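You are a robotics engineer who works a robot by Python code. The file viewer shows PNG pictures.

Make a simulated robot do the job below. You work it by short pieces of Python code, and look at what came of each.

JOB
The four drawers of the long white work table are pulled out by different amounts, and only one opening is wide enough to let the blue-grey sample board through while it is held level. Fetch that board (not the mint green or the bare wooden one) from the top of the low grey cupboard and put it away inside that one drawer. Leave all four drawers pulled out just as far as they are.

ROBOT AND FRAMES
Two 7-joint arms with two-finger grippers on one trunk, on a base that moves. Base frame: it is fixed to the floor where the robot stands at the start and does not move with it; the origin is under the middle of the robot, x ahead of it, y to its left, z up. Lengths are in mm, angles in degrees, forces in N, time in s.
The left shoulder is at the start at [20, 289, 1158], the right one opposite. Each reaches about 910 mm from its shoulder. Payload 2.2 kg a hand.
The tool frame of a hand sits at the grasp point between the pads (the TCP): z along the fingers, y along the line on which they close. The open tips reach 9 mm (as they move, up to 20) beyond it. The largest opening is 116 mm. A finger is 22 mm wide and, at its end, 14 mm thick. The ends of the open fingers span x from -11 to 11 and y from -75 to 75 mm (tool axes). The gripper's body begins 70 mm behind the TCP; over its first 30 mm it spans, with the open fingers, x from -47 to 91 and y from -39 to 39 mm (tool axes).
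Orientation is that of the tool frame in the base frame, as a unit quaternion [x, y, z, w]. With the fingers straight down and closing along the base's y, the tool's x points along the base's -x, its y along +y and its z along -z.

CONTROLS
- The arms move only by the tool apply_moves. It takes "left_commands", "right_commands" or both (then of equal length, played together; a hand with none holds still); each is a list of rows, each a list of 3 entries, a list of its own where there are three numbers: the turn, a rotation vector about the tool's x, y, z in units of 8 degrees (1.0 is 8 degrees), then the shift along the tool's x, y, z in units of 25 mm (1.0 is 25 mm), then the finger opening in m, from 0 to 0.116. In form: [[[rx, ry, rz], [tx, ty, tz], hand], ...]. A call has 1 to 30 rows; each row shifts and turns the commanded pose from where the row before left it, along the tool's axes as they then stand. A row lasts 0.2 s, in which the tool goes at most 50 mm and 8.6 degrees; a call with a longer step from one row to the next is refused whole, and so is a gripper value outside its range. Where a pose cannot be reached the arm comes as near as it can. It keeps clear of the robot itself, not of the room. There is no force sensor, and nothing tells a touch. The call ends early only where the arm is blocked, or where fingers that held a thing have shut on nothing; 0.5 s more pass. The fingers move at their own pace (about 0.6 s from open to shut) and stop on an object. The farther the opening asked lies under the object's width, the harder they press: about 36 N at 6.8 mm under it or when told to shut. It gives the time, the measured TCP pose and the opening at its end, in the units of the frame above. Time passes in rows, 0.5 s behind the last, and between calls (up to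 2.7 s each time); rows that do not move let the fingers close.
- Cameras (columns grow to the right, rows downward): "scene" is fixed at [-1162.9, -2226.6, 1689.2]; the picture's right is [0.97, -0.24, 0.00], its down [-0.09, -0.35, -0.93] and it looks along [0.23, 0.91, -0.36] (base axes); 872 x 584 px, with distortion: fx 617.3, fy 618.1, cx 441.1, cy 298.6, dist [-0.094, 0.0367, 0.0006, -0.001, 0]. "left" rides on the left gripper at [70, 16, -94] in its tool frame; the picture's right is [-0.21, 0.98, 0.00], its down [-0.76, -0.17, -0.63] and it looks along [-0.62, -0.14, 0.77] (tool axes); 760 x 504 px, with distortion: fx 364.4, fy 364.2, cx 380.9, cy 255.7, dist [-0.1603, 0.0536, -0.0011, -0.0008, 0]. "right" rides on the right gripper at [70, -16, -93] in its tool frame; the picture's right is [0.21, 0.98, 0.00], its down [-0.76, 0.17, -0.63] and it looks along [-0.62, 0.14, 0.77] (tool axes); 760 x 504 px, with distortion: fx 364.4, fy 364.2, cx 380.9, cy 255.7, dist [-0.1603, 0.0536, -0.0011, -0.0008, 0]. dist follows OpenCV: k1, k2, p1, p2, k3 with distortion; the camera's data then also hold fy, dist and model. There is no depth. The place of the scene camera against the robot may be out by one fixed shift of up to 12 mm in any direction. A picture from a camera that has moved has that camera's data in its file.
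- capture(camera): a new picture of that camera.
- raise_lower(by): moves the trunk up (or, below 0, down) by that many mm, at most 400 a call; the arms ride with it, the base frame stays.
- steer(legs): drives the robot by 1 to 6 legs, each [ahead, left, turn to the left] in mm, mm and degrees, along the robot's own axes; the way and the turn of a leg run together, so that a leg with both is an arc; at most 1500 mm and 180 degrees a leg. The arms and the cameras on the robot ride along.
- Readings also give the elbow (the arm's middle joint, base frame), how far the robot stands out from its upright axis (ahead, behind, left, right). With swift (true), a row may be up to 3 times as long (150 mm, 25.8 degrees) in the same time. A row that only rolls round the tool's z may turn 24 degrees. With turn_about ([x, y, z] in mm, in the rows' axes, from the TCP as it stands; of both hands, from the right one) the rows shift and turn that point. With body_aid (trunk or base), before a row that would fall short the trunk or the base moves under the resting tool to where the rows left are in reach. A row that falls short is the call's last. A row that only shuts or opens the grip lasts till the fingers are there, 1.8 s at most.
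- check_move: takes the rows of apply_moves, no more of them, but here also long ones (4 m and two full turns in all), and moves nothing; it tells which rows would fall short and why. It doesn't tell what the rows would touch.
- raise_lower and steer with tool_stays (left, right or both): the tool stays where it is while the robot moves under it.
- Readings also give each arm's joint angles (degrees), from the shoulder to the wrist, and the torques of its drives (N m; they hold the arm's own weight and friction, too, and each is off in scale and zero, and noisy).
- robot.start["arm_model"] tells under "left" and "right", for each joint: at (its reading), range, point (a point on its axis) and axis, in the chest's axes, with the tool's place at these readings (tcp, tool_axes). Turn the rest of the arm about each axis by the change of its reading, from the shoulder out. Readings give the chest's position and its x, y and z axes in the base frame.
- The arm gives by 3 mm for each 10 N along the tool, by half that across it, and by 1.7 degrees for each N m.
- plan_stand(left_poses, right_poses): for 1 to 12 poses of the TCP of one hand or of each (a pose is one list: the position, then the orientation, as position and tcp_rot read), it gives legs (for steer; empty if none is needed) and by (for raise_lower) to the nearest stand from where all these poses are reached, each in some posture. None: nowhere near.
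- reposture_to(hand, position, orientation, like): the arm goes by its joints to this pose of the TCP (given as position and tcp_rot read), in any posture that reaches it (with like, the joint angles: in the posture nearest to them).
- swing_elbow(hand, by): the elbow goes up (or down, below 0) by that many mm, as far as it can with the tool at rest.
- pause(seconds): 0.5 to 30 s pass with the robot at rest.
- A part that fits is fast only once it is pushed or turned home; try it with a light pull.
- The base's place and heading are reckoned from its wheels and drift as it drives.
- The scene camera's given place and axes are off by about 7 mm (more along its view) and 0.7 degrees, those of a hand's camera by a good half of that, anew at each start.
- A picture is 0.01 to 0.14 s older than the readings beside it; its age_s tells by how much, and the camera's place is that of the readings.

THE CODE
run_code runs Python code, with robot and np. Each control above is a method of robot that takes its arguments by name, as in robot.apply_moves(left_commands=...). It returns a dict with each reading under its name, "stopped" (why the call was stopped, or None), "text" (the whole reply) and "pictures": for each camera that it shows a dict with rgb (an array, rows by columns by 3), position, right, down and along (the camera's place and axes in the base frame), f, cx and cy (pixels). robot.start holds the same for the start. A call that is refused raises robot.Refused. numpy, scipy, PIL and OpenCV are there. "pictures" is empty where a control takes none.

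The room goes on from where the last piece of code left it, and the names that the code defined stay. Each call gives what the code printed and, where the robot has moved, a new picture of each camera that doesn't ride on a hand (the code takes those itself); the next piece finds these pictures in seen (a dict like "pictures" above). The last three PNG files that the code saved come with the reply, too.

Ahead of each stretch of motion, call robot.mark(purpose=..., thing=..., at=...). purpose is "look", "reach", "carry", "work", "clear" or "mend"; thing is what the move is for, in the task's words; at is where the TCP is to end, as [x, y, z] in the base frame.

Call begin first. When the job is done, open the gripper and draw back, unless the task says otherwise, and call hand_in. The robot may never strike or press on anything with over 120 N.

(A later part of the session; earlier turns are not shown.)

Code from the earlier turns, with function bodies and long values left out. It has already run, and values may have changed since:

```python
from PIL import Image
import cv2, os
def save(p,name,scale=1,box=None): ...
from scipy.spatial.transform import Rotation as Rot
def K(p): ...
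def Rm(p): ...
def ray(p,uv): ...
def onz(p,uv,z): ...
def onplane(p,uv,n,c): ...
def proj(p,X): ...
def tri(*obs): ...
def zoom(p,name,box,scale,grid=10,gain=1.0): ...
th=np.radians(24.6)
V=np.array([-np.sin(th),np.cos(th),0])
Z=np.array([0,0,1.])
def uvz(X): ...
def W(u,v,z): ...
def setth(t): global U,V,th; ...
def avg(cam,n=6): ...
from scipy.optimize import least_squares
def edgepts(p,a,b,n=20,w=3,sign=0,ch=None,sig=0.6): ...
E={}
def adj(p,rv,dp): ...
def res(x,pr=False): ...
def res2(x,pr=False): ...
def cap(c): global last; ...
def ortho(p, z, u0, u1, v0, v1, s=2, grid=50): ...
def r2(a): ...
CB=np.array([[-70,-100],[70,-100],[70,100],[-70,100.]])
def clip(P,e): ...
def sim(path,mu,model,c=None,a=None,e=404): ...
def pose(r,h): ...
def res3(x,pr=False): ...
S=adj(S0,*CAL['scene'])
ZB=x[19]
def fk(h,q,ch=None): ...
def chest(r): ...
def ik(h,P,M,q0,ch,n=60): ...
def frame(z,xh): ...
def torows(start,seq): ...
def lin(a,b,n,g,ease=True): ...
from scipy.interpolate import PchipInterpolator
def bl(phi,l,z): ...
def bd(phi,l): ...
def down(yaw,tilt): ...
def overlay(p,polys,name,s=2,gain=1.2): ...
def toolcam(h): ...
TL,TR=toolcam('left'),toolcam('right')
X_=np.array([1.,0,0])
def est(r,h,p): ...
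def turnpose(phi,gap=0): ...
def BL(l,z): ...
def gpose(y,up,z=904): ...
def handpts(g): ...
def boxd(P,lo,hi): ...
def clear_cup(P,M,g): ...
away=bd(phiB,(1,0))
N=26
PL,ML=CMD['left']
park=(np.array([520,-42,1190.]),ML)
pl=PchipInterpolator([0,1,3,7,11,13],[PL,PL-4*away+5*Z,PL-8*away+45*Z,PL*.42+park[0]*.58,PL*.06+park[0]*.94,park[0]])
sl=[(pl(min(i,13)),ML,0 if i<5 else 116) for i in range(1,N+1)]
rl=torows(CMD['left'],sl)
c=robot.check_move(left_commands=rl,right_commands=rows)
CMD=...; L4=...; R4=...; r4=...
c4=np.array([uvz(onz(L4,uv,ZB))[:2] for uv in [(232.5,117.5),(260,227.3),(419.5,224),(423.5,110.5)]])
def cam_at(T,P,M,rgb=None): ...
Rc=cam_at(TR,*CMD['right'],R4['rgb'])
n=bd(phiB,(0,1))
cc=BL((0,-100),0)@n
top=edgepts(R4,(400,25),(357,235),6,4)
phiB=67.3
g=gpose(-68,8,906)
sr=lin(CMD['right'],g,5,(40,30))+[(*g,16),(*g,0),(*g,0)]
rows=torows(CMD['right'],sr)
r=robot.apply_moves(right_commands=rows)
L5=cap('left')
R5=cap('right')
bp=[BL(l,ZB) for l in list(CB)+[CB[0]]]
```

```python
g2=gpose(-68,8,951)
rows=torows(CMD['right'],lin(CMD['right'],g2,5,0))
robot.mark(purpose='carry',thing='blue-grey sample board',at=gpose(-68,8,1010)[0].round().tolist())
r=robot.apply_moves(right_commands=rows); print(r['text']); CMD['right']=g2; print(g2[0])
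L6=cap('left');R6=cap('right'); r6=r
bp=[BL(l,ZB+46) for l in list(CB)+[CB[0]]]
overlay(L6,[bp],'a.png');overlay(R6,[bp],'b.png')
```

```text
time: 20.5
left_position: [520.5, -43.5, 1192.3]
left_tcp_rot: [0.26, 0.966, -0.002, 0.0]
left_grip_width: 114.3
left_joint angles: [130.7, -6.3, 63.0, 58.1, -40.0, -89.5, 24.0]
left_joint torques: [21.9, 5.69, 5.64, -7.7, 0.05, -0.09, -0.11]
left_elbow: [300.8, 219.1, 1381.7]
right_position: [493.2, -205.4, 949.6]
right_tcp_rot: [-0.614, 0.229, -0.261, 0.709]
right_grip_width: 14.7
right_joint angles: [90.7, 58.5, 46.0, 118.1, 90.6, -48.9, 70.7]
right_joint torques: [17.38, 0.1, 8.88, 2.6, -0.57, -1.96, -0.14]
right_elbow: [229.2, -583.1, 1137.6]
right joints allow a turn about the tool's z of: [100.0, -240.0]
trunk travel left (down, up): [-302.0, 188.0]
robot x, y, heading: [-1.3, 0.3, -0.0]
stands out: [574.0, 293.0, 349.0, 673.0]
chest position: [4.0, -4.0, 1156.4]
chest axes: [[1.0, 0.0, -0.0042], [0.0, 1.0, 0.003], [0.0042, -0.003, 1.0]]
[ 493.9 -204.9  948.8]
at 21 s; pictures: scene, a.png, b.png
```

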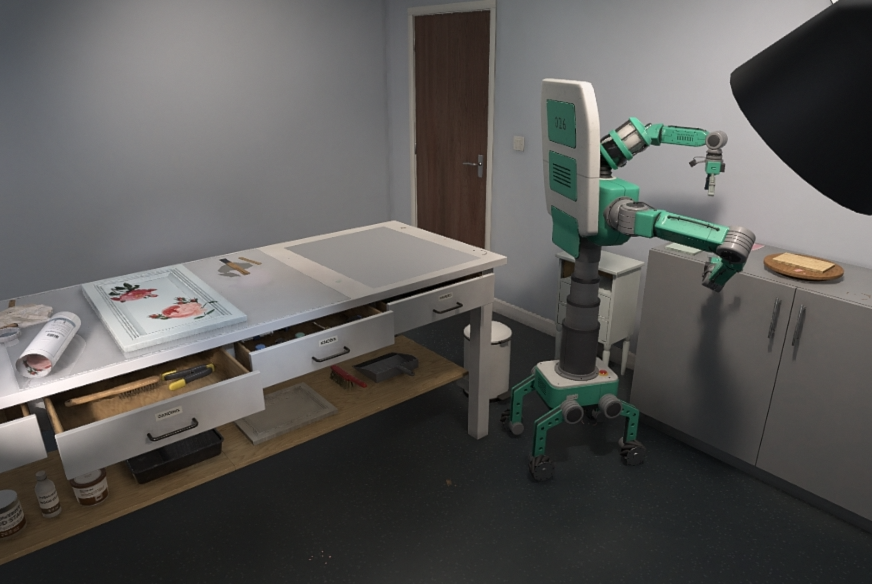

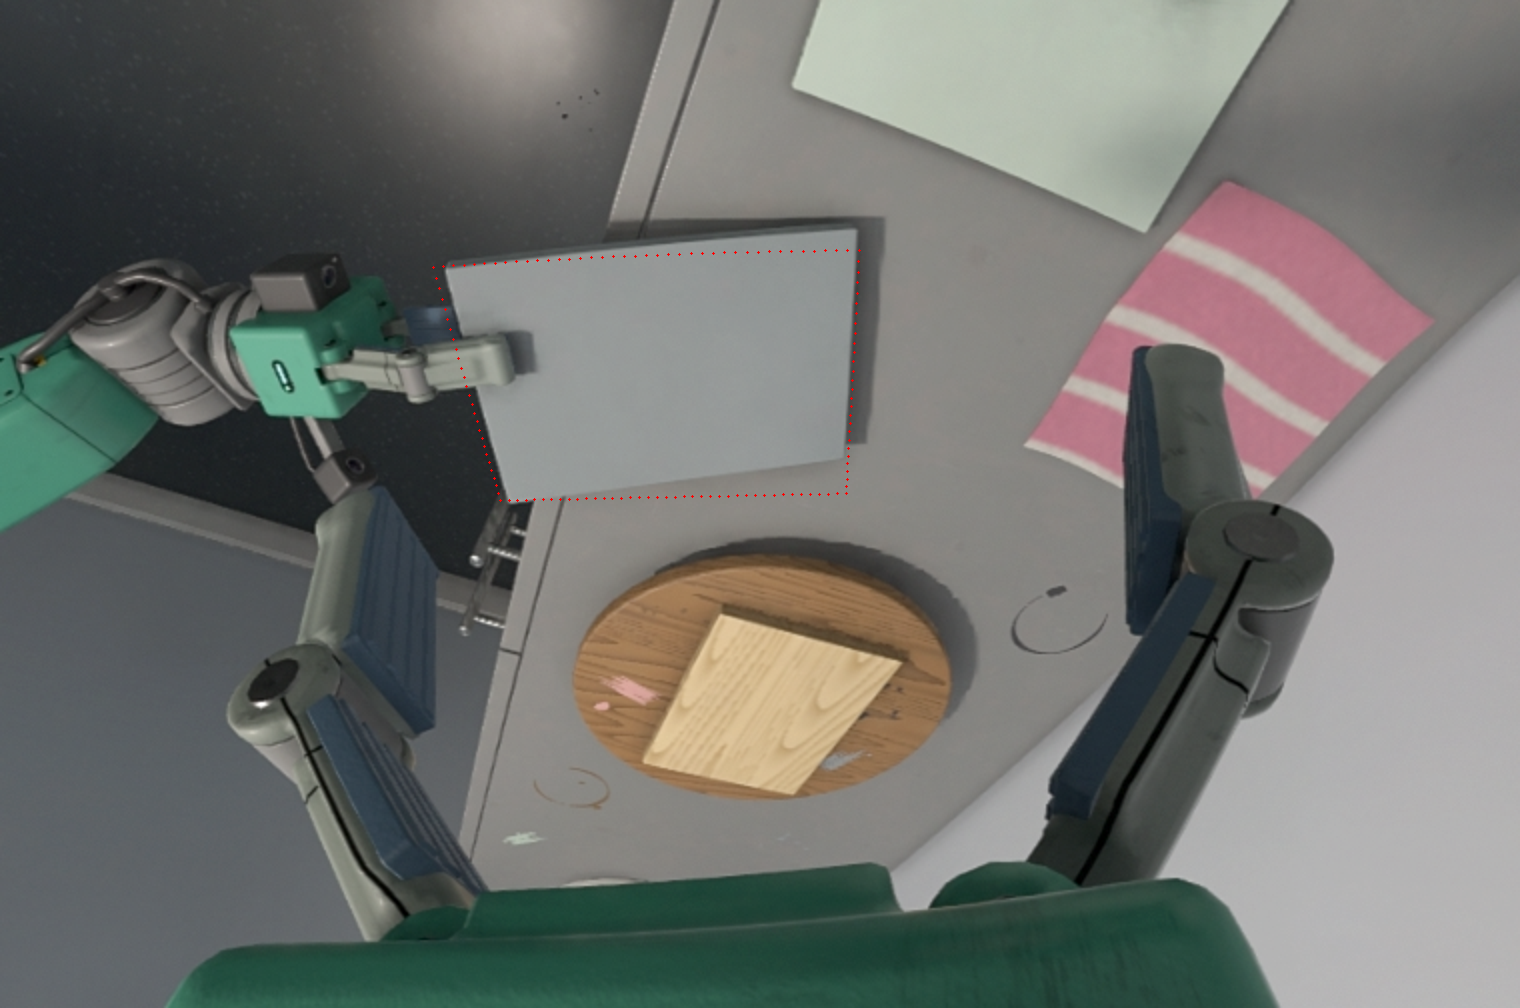

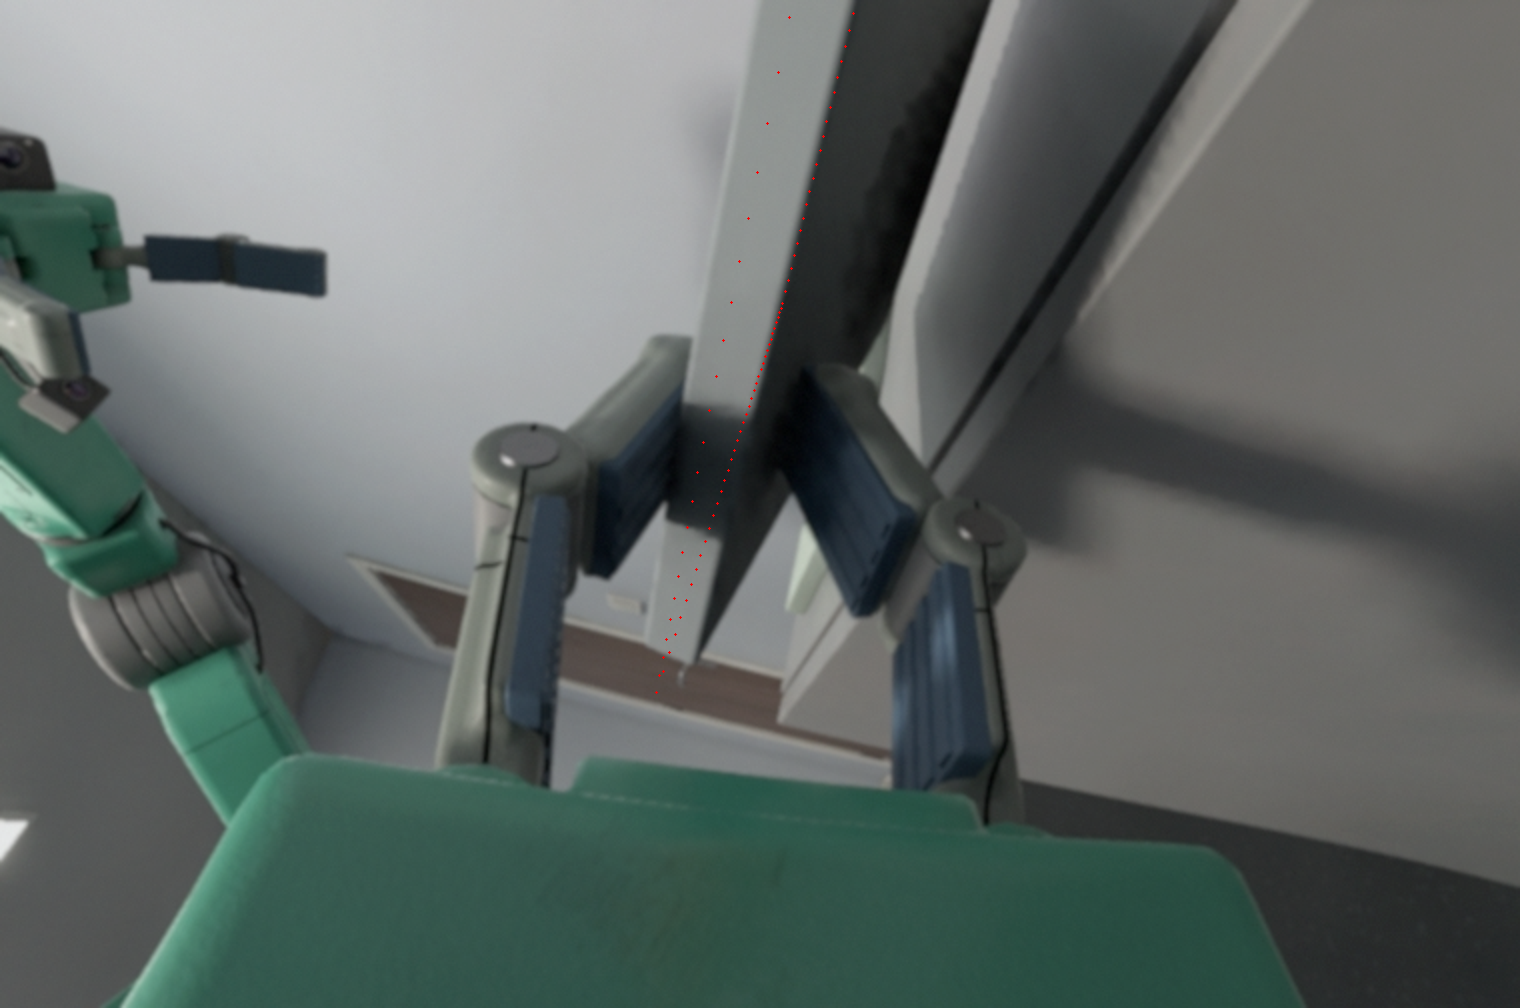

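```python
# board frame: x toward the hand's camera side, y from the gripped edge to the far edge, z up; origin in the middle of the top face
CB3=np.c_[CB,np.zeros(4)]
def fitboard(p,uvs,P0,M0):
    f=lambda x:(proj(p,P0+x[:3]+CB3@(Rot.from_rotvec(x[3:]/100).as_matrix()@M0).T)-uvs).ravel()
    s=least_squares(f,np.zeros(6)); return P0+s.x[:3],Rot.from_rotvec(s.x[3:]/100).as_matrix()@M0,s.fun
MB=np.stack([bd(phiB,(1,0)),bd(phiB,(0,1)),Z],1)
for p,uvs,T in ((L5,[(232,118),(260,227.5),(419.5,224),(423.5,110.5)],g),(L6,[(222.5,134),(255,250),(422.5,228.7),(427.7,115.5)],g2)):
    Pb,Mb,e=fitboard(p,np.array(uvs),BL((0,0),ZB),MB); Cw=Pb+CB3@Mb.T
    print(e,'\n',np.array([uvz(c) for c in Cw]),'\n tool',(Cw-T[0])@T[1],np.degrees(np.arcsin(Mb[2,:2])))
print('near corner top/bottom',onplane(TR,(324.5,341),X_,-48),onplane(TR,(352.5,349),X_,-48),onplane(TR,(321.5,322),X_,-48),onplane(TR,(348,331.5),X_,-48))
zoom(L6,'a.png',(190,100,450,270),6,20,1.2); zoom(R6,'b.png',(270,140,480,350),6,20,2.0)
```

```text
[-0.   0.1  0.2 -0.  -0.3  0.1  0.2 -0.2] 
 [[ 317.5 -365.6  908.7]
 [ 371.9 -494.6  908.2]
 [ 556.2 -416.9  909.7]
 [ 501.8 -287.9  910.2]] 
 tool [[-47.7  -7.2 -15.9]
 [ 92.3  -6.7 -15.6]
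 [ 91.8  19.7 182.7]
 [-48.2  19.2 182.4]] [-0.2  0.4]
[ 0.   0.3  0.2 -0.2 -0.6  0.5  0.3 -0.6] 
 [[ 324.  -364.2  954.9]
 [ 377.7 -493.5  953.1]
 [ 559.4 -417.6  918.2]
 [ 505.7 -288.3  920. ]] 
 tool [[-46.5  -7.5  -9.2]
 [ 93.5  -5.8  -9.9]
 [ 93.6  56.2 180.3]
 [-46.4  54.5 180.9]] [ -0.7 -10.1]
near corner top/bottom [-48.  -10.  -11.3] [-48.    1.2 -13.3] [-48.  -12.3  -2.1] [-48.   -1.1  -5. ]
at 21 s; pictures: a.png, b.png
```

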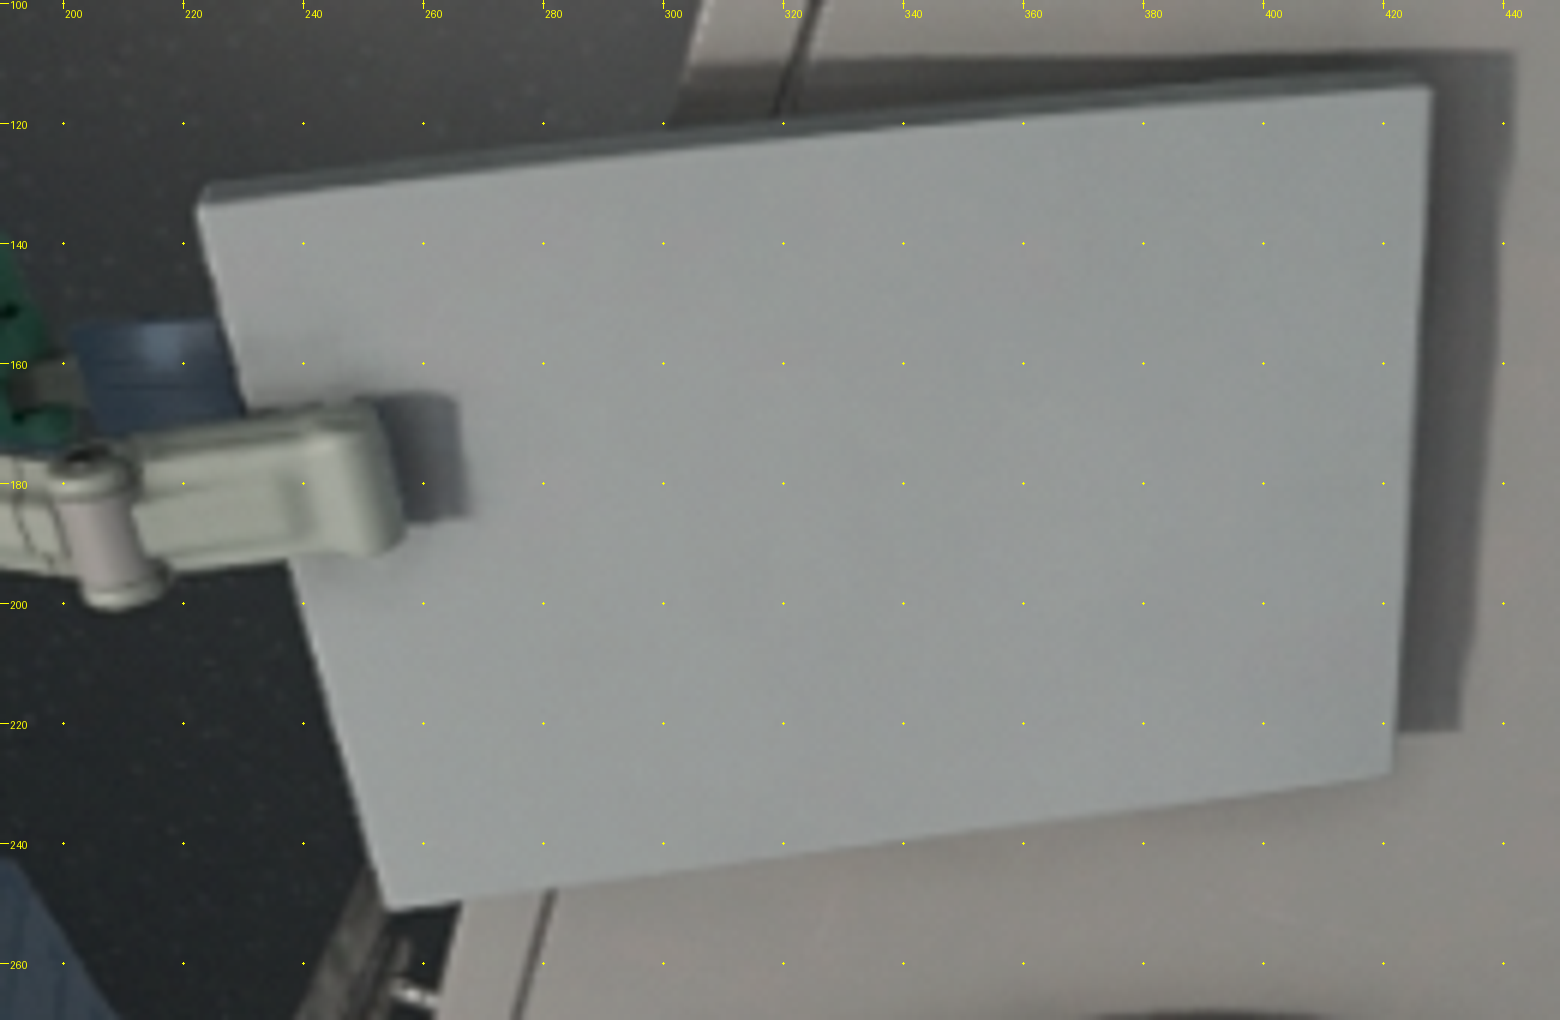

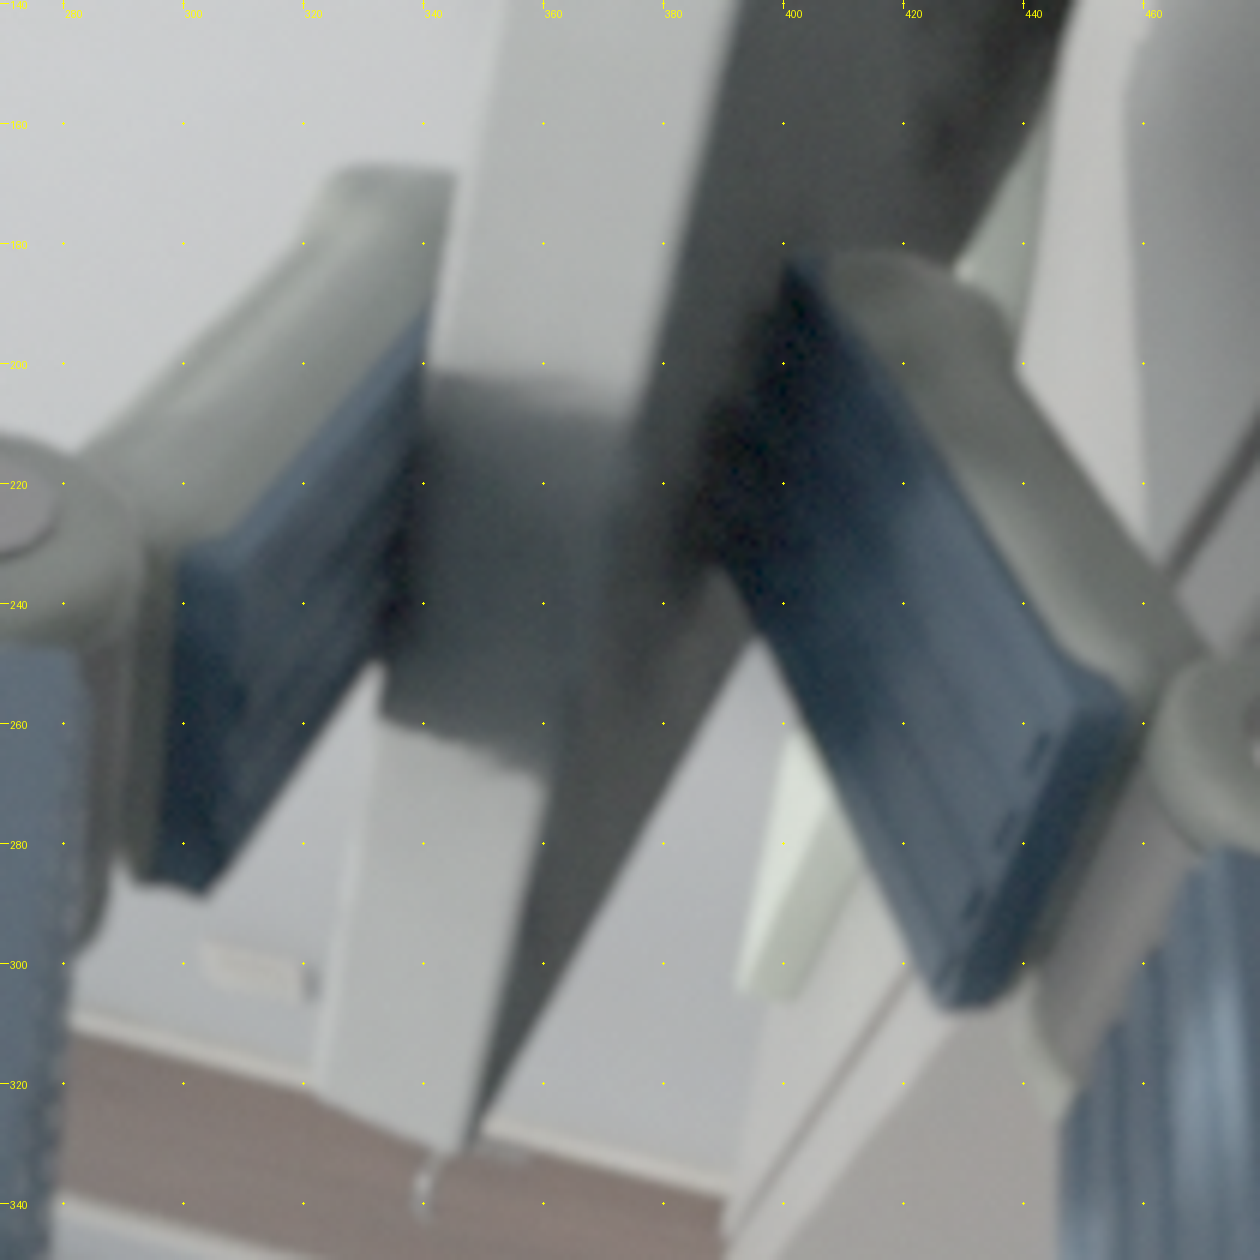

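```python
def gripedge(p):
    e=edgepts(p,(326,324),(343,330),5,6); t=edgepts(p,(372,20),(350,150),5,6); b=edgepts(p,(421,20),(388,150),5,6)
    return np.r_[e.mean(0),t.mean(0),b.mean(0)].round(2).tolist()
print(gripedge(R6))
for i in range(4):
    p=cap('right'); print(gripedge(p),last.get('taken'))
p=cap('left')
for q_ in (L6,p): print(edgepts(q_,(427.5,125),(423,220),8,3).mean(0).round(2).tolist(),edgepts(q_,(300,245),(410,230.5),8,3).mean(0).round(2).tolist())
```

```text
[334.29, 327.62, 363.69, 86.78, 405.09, 86.61]
[334.29, 327.62, 363.7, 86.79, 404.99, 86.58] 
[334.29, 327.6, 363.68, 86.78, 405.06, 86.6] 
[334.27, 327.67, 363.93, 86.83, 405.02, 86.59] 
[334.26, 327.68, 363.8, 86.8, 405.02, 86.59] 
[424.8, 172.9] [355.14, 237.55]
[424.8, 172.9] [355.14, 237.53]
at 21 s; pictures: none, as the robot has not moved
```

```python
g3=gpose(-68,18.5,1015)
sr=[]
for s,t in zip((.04,.13,.28,.47,.66,.83,.95,1),(.12,.32,.54,.74,.9,.98,1,1)):
    sr.append((*gpose(-68,8+10.5*t,951+64*s),0))
rows=torows(CMD['right'],sr)
c=robot.check_move(right_commands=rows); print(c['text'])
if 'every row' in c['text']:
    robot.mark(purpose='carry',thing='blue-grey sample board',at=g3[0].round().tolist())
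    r=robot.apply_moves(right_commands=rows); print(r['text']); CMD['right']=g3; print(g3[0])
    L7=cap('left');R7=cap('right'); r7=r; print(gripedge(R7))
    overlay(L7,[],'a.png');overlay(R7,[],'b.png')
```

```text
every row is in reach
time: 22.5
left_position: [520.7, -43.5, 1192.3]
left_tcp_rot: [0.26, 0.966, -0.002, 0.0]
left_grip_width: 114.3
left_joint angles: [130.7, -6.3, 63.0, 58.2, -40.0, -89.5, 24.1]
left_joint torques: [21.66, 5.98, 5.72, -7.23, -0.02, -0.06, -0.08]
left_elbow: [300.8, 219.1, 1381.7]
right_position: [493.5, -204.9, 1010.9]
right_tcp_rot: [-0.546, 0.203, -0.284, 0.762]
right_grip_width: 11.6
right_joint angles: [91.7, 59.5, 49.4, 119.9, 88.9, -55.1, 72.1]
right_joint torques: [16.73, -0.02, 9.02, 2.29, -0.48, -1.63, -0.18]
right_elbow: [224.1, -590.4, 1142.3]
right joints allow a turn about the tool's z of: [100.0, -240.0]
trunk travel left (down, up): [-302.0, 188.0]
robot x, y, heading: [-1.3, 0.3, -0.0]
stands out: [574.0, 293.0, 349.0, 675.0]
chest position: [4.3, -4.0, 1156.5]
chest axes: [[1.0, 0.0, -0.0044], [0.0, 1.0, 0.003], [0.0044, -0.003, 1.0]]
[ 494.3 -204.4 1009.9]
[334.52, 326.96, 366.61, 87.28, 409.94, 87.84]
at 23 s; pictures: scene, a.png, b.png
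```

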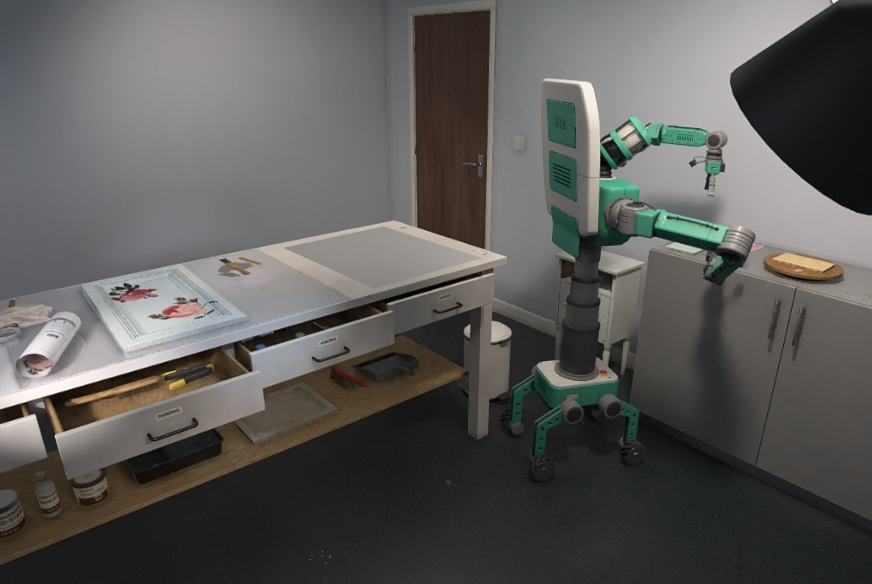

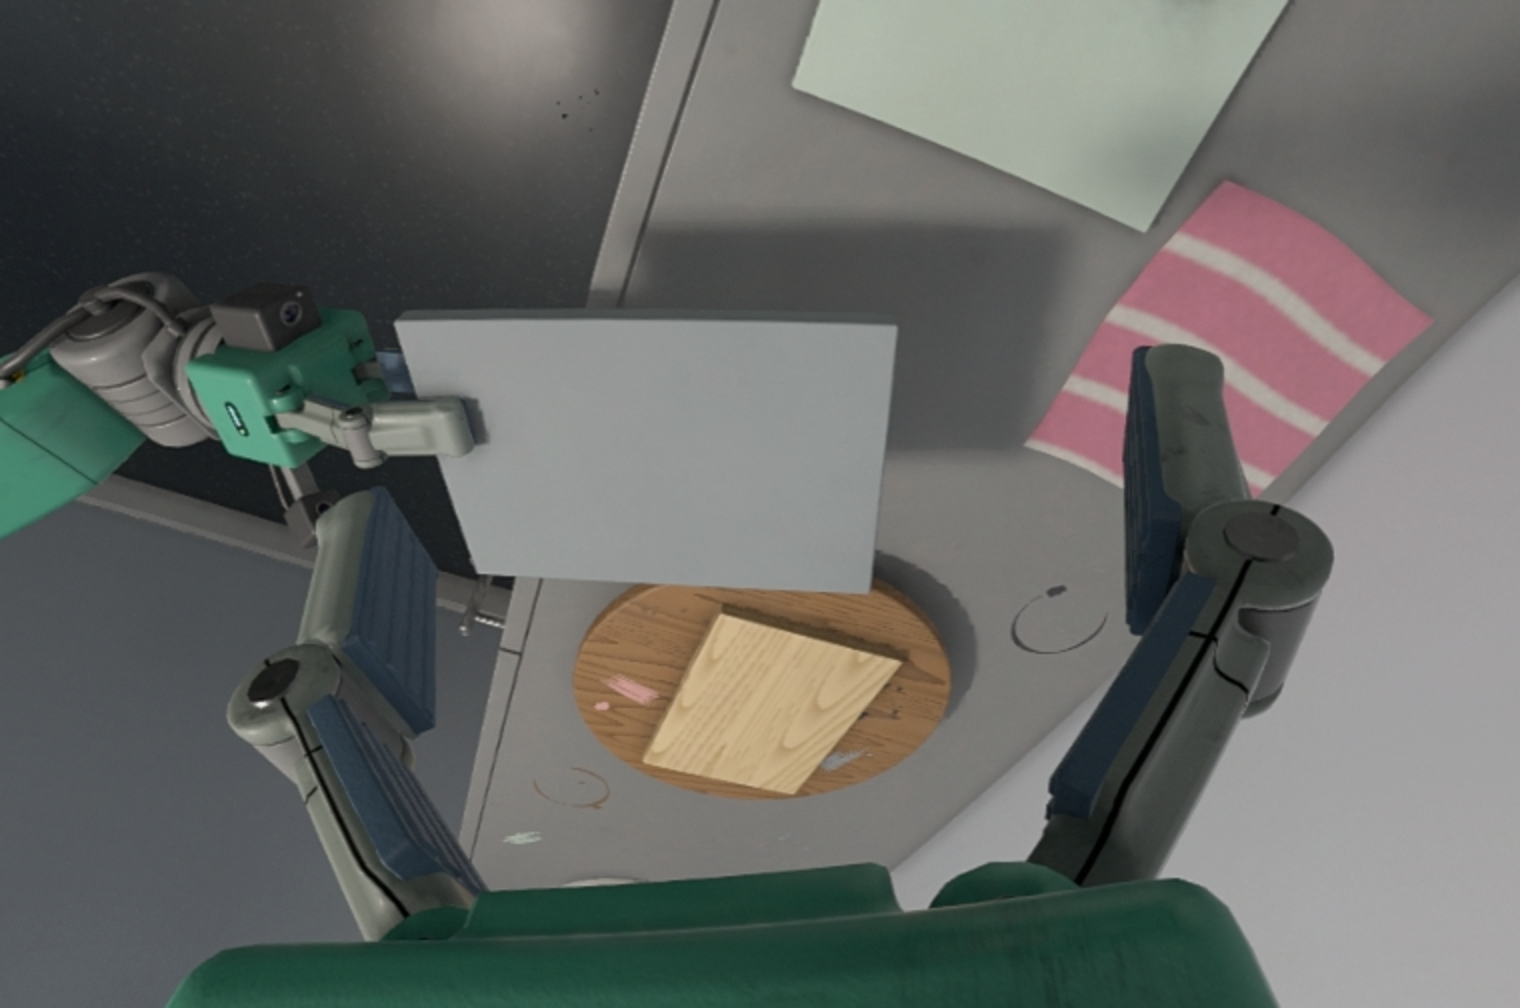

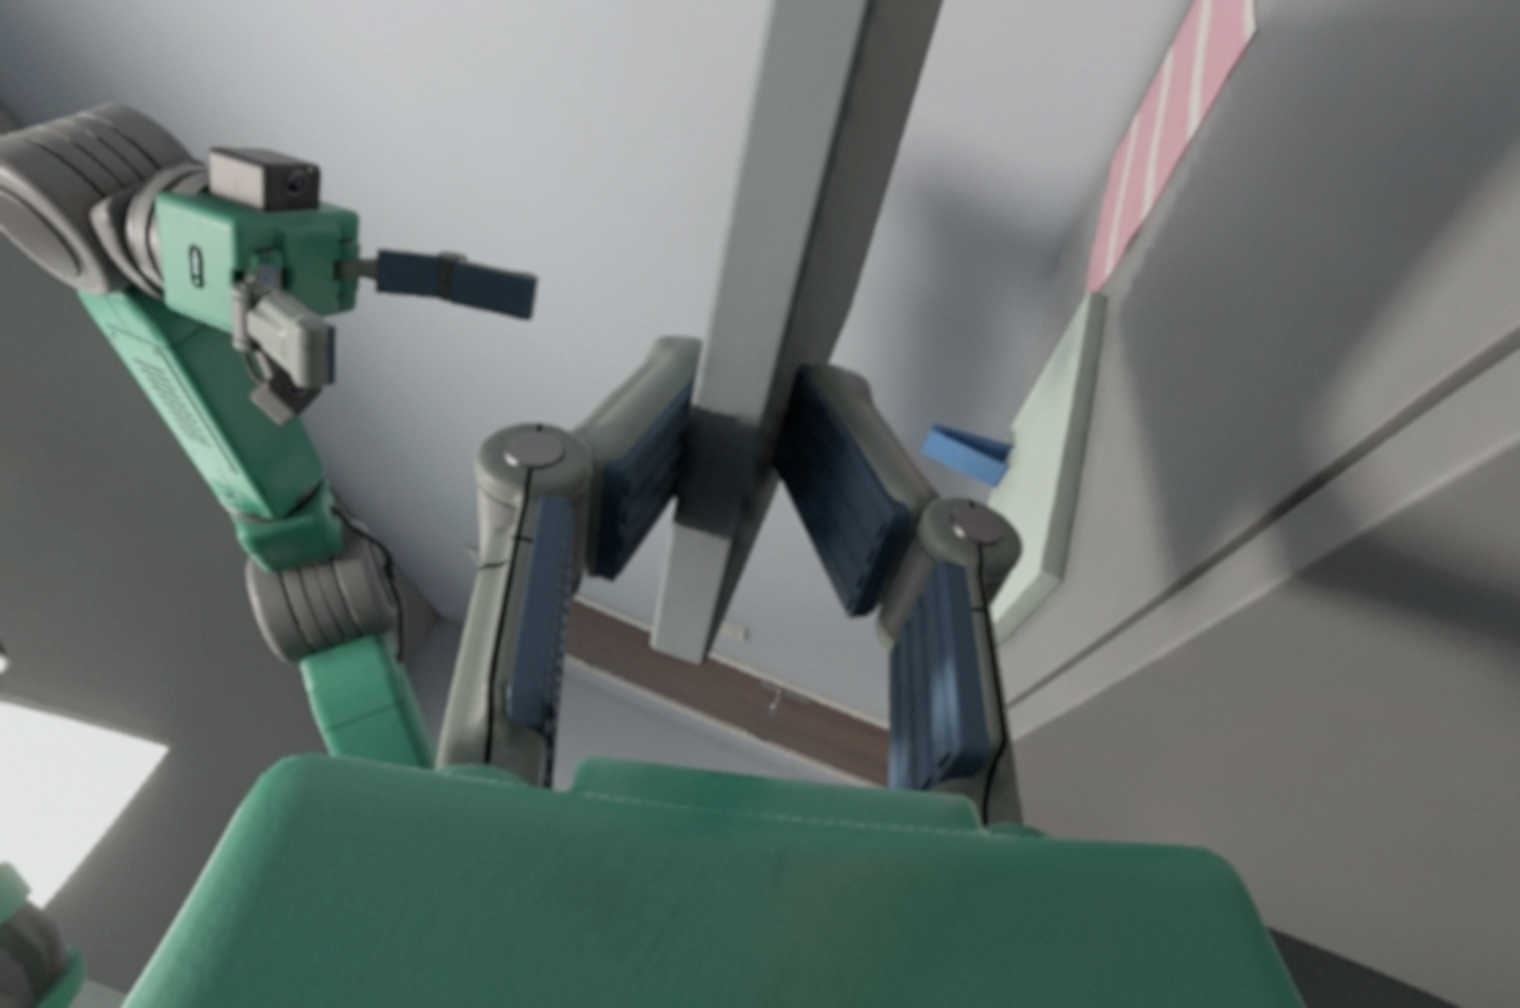

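```python
r=robot.pause(seconds=1.5); print(r['time'],r['right_grip_width'],r['right_joint torques'])
L8=cap('left');R8=cap('right'); r8=r
print(gripedge(R7),gripedge(R8))
def corners(p,uvs,w=3,skip=None):
    uvs=np.array(uvs,float); ns=[]
    for i in range(4):
        a,b=uvs[i],uvs[(i+1)%4]; pts=edgepts(p,a,b,24,w)[2:-2]; D=np.array([ray(p,q_)[1] for q_ in pts]); best=None
        for j in range(len(D)):
            for k in range(j+4,len(D)):
                n=np.cross(D[j],D[k]); n/=np.linalg.norm(n); m=abs(D@n)*p['f']<0.35
                if best is None or m.sum()>best.sum(): best=m
        ns.append(np.linalg.svd(D[best])[2][2])
    out=[]
    for i in range(4):
        d=np.cross(ns[i-1],ns[i]); d*=np.sign(d@p['along']); out.append(proj(p,p['position']+100*d/np.linalg.norm(d)))
    return np.array(out)
for p in (L7,L8):
    uvs=corners(p,[(198,160.5),(238,286),(434.5,296),(448,162.5)],2); Pb,Mb,e=fitboard(p,uvs,BL((0,0),1020),MB); Cw=Pb+CB3@Mb.T
    print(uvs.round(2).tolist(),e,'\n tool',((Cw-g3[0])@g3[1]).round(1).tolist(),np.degrees(np.arcsin(Mb[2,:2])))
print(abs(R7['rgb'].astype(int)-R8['rgb']).mean())
```

```text
24.0 11.6 [16.76, -0.68, 9.42, 1.73, -0.49, -1.66, -0.18]
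[334.52, 326.96, 366.61, 87.28, 409.94, 87.84] [334.52, 326.95, 366.61, 87.28, 409.94, 87.84]
[[196.08, 160.11], [238.13, 286.26], [433.26, 296.53], [448.48, 162.19]] [ 0.  -0.2 -0.1  0.1  0.3 -0.2 -0.2  0.2] 
 tool [[-48.0, -9.8, -7.4], [92.0, -10.3, -9.2], [94.6, 38.2, 184.8], [-45.3, 38.7, 186.6]] [-0.   4.4]
[[195.88, 159.83], [238.03, 286.16], [433.25, 296.28], [448.35, 161.99]] [ 0.  -0.1 -0.1  0.1  0.3 -0.1 -0.2  0.2] 
 tool [[-48.3, -9.9, -7.6], [91.7, -10.4, -9.4], [94.4, 38.2, 184.6], [-45.6, 38.6, 186.4]] [-0.   4.4]
1.7539961013645224
at 24 s; pictures: scene
```

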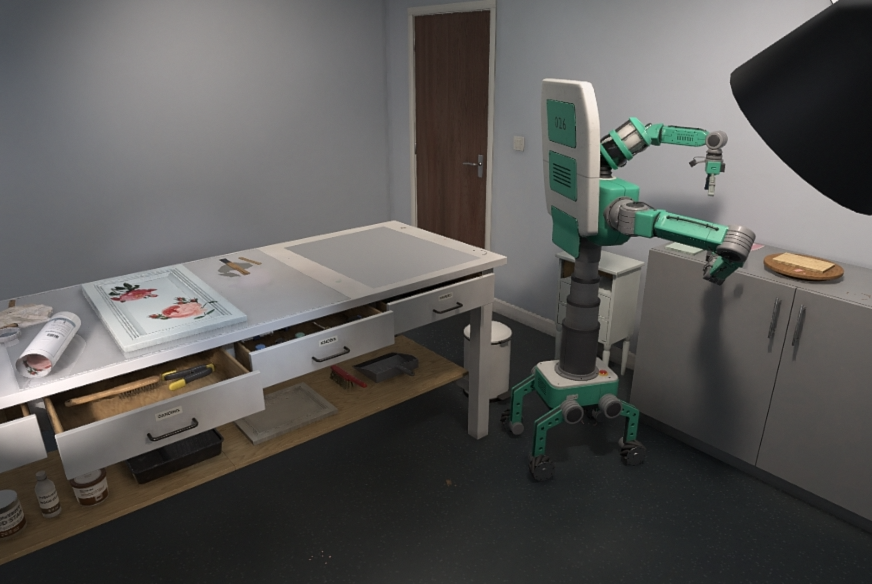

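```python
print('bin',uvz(onz(S,(490,400),0)),'cab legs',uvz(onz(S,(622,374),0)),'leg',[uvz(onz(S,uv,0)) for uv in [(467.5,433),(477,439),(487.3,433.5)]])
print('wheel outer',onz(S,(543,480),0),onz(S,(634,465),0),onz(S,(543.5,468.5),60),onz(S,(635.5,453),60))
print('wall',[uvz(onz(L4,uv,0)) for uv in [(20,235),(150,270),(250,293)]])
print('floor seen',[uvz(onz(S,uv,0))[:2] for uv in [(0,583),(440,583),(871,583)]])
for H in (890,900,910):
    a=uvz(onz(S,(506,256.7),H)); zb=np.mean([onplane(S,q_,V,a[1])[2] for q_ in E['under']]); print(H,a,zb,[uvz(onz(S,uv,zb-10)) for uv in [(55.5,436.5),(259.5,371.5)]])
def legto(p0,h0,p1,h1):
    w=np.radians(h1-h0); d=r2(-np.radians(h0))@(np.array(p1,float)-p0)
    if abs(w)>1e-6: d=r2(-w/2)@d*(w/2)/np.sin(w/2)
    return [round(float(d[0]),1),round(float(d[1]),1),round(float(h1-h0),1)]
def roll(p,h,legs):
    p=np.array(p,float); out=[]
    for a,l,t in legs:
        for i in range(40):
            p=p+r2(np.radians(h+t/80))@[a/40,l/40]; h+=t/40; out.append((*p,h))
    return np.array(out)
wh=np.array([[sx*x_,sy*y_] for sx in (1,-1) for sy in (1,-1) for x_ in (170,294) for y_ in (150,235)])
h0=-np.degrees(th); p0=uvz([-1.3,.3,0])[:2]
legs=[legto(p0,h0,(-110,-250),h0),legto((-110,-250),h0,(-400,-385),131)]
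print(legs); tr=roll(p0,h0,legs)
for u_,v_,h_ in tr[3::4]:
    q_=[u_,v_]+wh@r2(np.radians(h_)).T; print(round(u_),round(v_),round(h_),round(boxd(q_,[-2600,305],[-228,1100])),round(boxd(q_,[387,-1400],[900,-55])),[u_,v_]+r2(np.radians(h_))@[224,-590])
```

```text
bin [ -1.9 528.2   0. ] cab legs [780.9 241.1   0. ] leg [array([-300.9,  376.1,    0. ]), array([-300.3,  309.4,    0. ]), array([-230.6,  311.2,    0. ])]
wheel outer [-218.1 -221.5    0. ] [ 220.1 -225.6    0. ] [-219.8 -220.3   60. ] [ 222.6 -219.3   60. ]
wall [array([ -878.6, -1678.5,     0. ]), array([ -239.2, -1663.3,     0. ]), array([  270.4, -1624.6,     0. ])]
floor seen [array([-2212.9,   715.6]), array([-997.8, -250.3]), array([  147.4, -1262.8])]
890 [-183.8  282.3  890. ] 857.8804613797072 [array([-1955.2,    65.1,   847.9]), array([-1418.7,    61.4,   847.9])]
900 [-206.7  260.4  900. ] 868.2809386883158 [array([-1956.1,    46.1,   858.3]), array([-1426.2,    42.4,   858.3])]
910 [-229.7  238.4  910. ] 878.6814159969242 [array([-1957. ,    27.1,   868.7]), array([-1433.7,    23.5,   868.7])]
[[13.9, -273.1, 0.0], [-398.0, 205.8, 157.4]]
-12 -24 -26 57 77 [ -73.6 -652.3]
-23 -49 -26 48 80 [ -84.5 -677.4]
-34 -74 -26 52 80 [ -95.4 -702.5]
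-45 -99 -26 68 73 [-106.3 -727.5]
-56 -125 -26 89 75 [-117.2 -752.6]
-66 -150 -26 113 86 [-128.1 -777.7]
-77 -175 -26 139 96 [-139.  -802.8]
-88 -200 -26 164 107 [-149.9 -827.9]
-99 -225 -26 189 118 [-160.8 -853. ]
-110 -250 -26 214 129 [-171.7 -878. ]
-141 -218 -11 238 196 [ -30.1 -839.1]
-180 -195 5 281 253 [  95.7 -763.3]
-223 -184 21 224 252 [ 196.1 -656.2]
-268 -185 37 139 279 [ 263.7 -525.9]
-310 -199 52 127 332 [ 293.4 -382.1]
-348 -223 68 167 407 [ 283.  -235.6]
-377 -256 84 244 503 [233.3 -97.5]
-397 -297 100 273 503 [148.  22.]
-405 -341 115 279 454 [ 33.4 113.9]
-400 -385 131 314 417 [-101.8  171.2]
at 24 s; pictures: none, as the robot has not moved
```

```python
leg1=legto(p0,h0,(-62,-275),h0+10); tr=roll(p0,h0,[leg1]); print(leg1)
print([(round(boxd([u_,v_]+wh@r2(np.radians(h_)).T,[-2600,305],[-228,1100])),round(boxd([u_,v_]+wh@r2(np.radians(h_)).T,[387,-1400],[900,-55]))) for u_,v_,h_ in tr[3::4]])
robot.mark(purpose='carry',thing='blue-grey sample board, to the widest open drawer',at=W(-1700,140,1090).round().tolist())
r=robot.raise_lower(by=80); print(r['stopped'],r['right_position'],r['right_grip_width'])
if r['stopped'] is None and 10<r['right_grip_width']<13:
    r=robot.steer(legs=[leg1]); print(r['text'])
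def base(r):
    b=r['robot x, y, heading']; return uvz([b[0],b[1],0])[:2],b[2]-np.degrees(th)
print(base(r)); R9=cap('right'); print(gripedge(R9))
```

```text
[43.9, -279.4, 10.0]
[(54, 77), (46, 76), (60, 82), (85, 77), (115, 72), (146, 74), (177, 80), (208, 88), (240, 94), (272, 101)]
None [493.8, -205.6, 1089.8] 11.6
time: 28.2
left_position: [587.9, -228.5, 1272.2]
left_tcp_rot: [0.173, 0.985, 0.0, 0.0]
left_grip_width: 114.3
left_joint angles: [130.7, -6.4, 63.0, 58.1, -40.1, -89.5, 24.1]
left_joint torques: [21.53, 7.44, 5.24, -6.97, -0.08, 0.02, 0.0]
left_elbow: [326.6, -4.3, 1461.5]
right_position: [591.8, -392.0, 1090.2]
right_tcp_rot: [-0.561, 0.155, -0.214, 0.785]
right_grip_width: 11.6
right_joint angles: [91.5, 59.6, 49.6, 119.9, 88.7, -55.0, 72.2]
right_joint torques: [16.69, -1.5, 9.42, 2.06, -0.51, -1.6, -0.21]
right_elbow: [396.0, -818.4, 1223.3]
trunk travel left (down, up): [-381.0, 109.0]
robot x, y, heading: [65.5, -275.0, 10.1]
stands out: [575.0, 290.0, 348.0, 677.0]
chest position: [74.2, -278.3, 1236.3]
chest axes: [[0.9843, 0.1763, -0.0043], [-0.1763, 0.9843, 0.0038], [0.0049, -0.003, 1.0]]
(array([ -63.6, -275.4]), np.float64(-16.296393916738666))
[334.82, 326.11, 366.61, 87.28, 409.94, 87.84]
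at 28 s; pictures: scene
```

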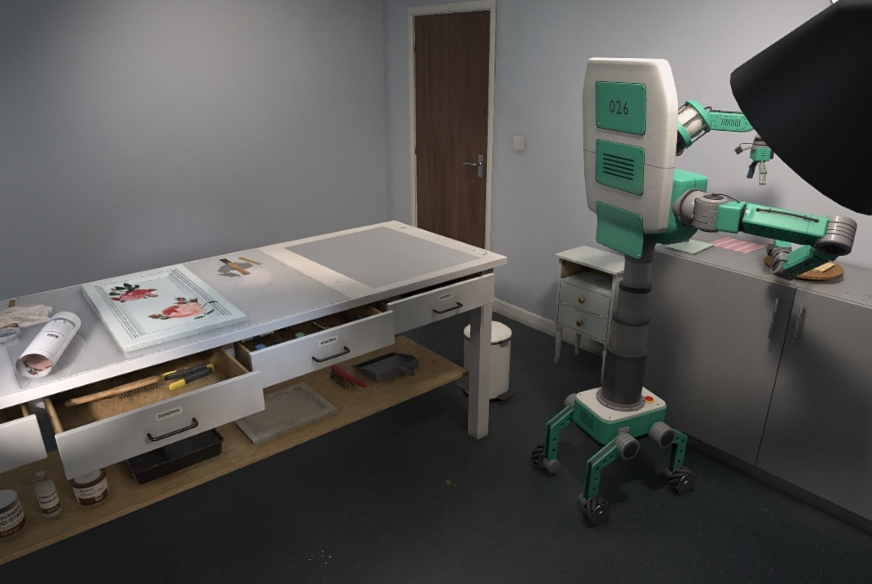

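```python
def pair(a,b,box,name,s=6,gain=1.5):
    ims=[]
    for p in (a,b):
        zoom(p,'t.png',box,s,20,gain); ims.append(np.array(Image.open('t.png')))
    os.remove('t.png'); Image.fromarray(np.hstack(ims)).save(name)
pair(R8,R9,(300,230,420,350),'a.png')
```

```text
at 28 s; pictures: a.png
```

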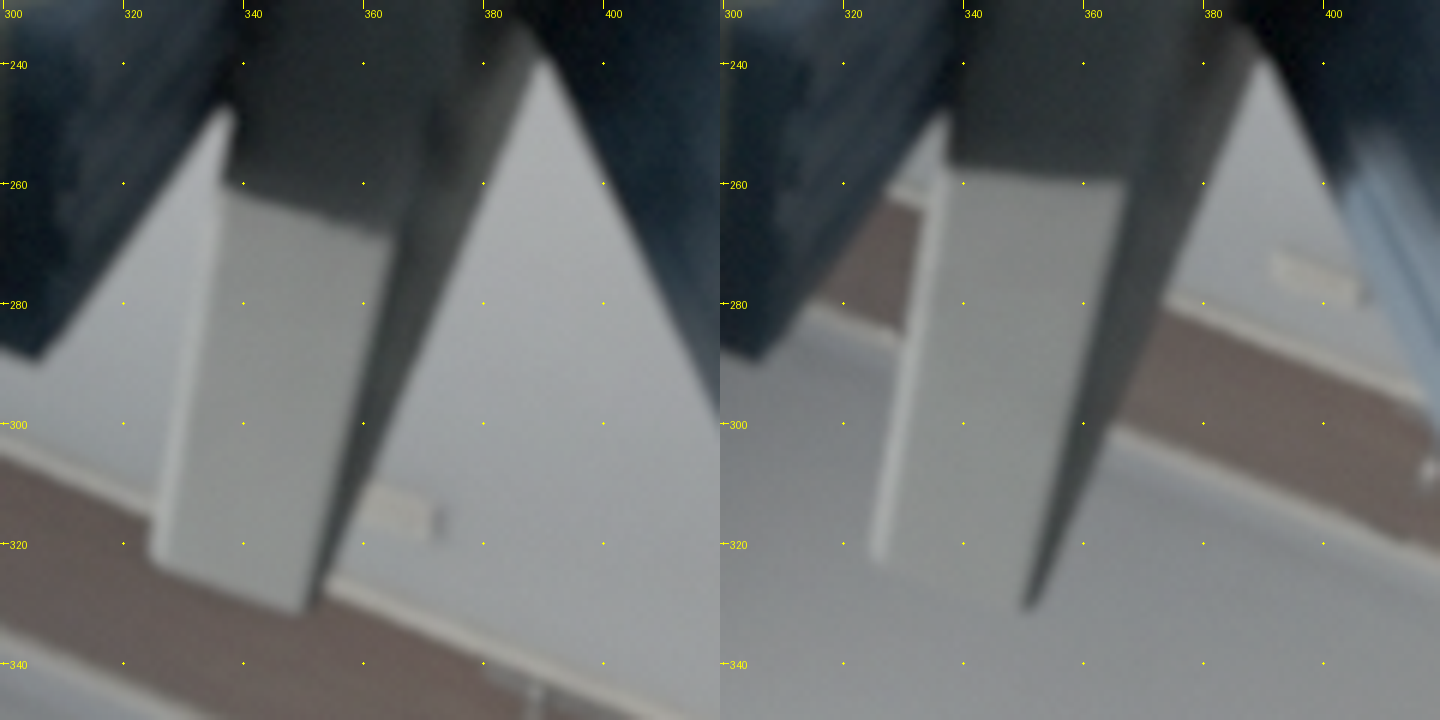

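```python
p1,h1=base(r); leg2=legto(p1,h1,(-450,-385),131); tr=roll(p1,h1,[leg2]); print(leg2)
cl=[(round(boxd([u_,v_]+wh@r2(np.radians(h_)).T,[-2600,305],[-228,1100])),round(boxd([u_,v_]+wh@r2(np.radians(h_)).T,[387,-1400],[900,-55]))) for u_,v_,h_ in tr[3::4]]; print(cl)
if np.min(cl)>90:
    robot.mark(purpose='carry',thing='blue-grey sample board, to the widest open drawer',at=W(-1700,140,1090).round().tolist())
    r=robot.steer(legs=[leg2]); print(r['text']); print(base(r))
    R10=cap('right');L10=cap('left'); r10=r
    fp=[W(-700,-30,0),W(-1900,-30,0),W(-1900,-740,0),W(-700,-740,0)]
    overlay(R10,[fp],'a.png',gain=1.5); Image.open('a.png').rotate(-90,expand=True).save('a.png')
    overlay(L10,[[W(-2000,260,900),W(-207,260,900),W(-207,1100,900)]],'b.png')
```

```text
[-402.8, 356.7, 147.3]
[(296, 187), (312, 189), (215, 209), (118, 256), (116, 328), (160, 424), (238, 532), (252, 520), (269, 489), (314, 467)]
time: 34.8
left_position: [-695.5, -293.8, 1272.8]
left_tcp_rot: [0.893, -0.45, -0.001, 0.0]
left_grip_width: 114.3
left_joint angles: [130.7, -6.5, 63.0, 58.0, -40.1, -89.5, 24.1]
left_joint torques: [22.1, 7.2, 5.45, -6.94, -0.07, 0.04, -0.05]
left_elbow: [-596.7, -623.8, 1457.5]
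right_position: [-607.4, -158.2, 1089.3]
right_tcp_rot: [-0.31, -0.492, 0.689, 0.433]
right_grip_width: 11.6
right_joint angles: [91.4, 59.7, 49.5, 119.8, 88.6, -55.0, 72.3]
right_joint torques: [17.22, -0.93, 9.53, 2.67, -0.49, -1.51, -0.17]
right_elbow: [-208.2, 87.3, 1220.0]
trunk travel left (down, up): [-381.0, 109.0]
robot x, y, heading: [-237.1, -541.2, 156.4]
stands out: [575.0, 310.0, 349.0, 676.0]
chest position: [-238.3, -537.4, 1235.9]
chest axes: [[-0.9176, 0.3976, -0.0044], [-0.3976, -0.9176, 0.003], [-0.0029, 0.0045, 1.0]]
cut short: leg 1
(array([-453. , -379.4]), np.float64(130.00360608326133))
at 35 s; pictures: scene, a.png, b.png
```

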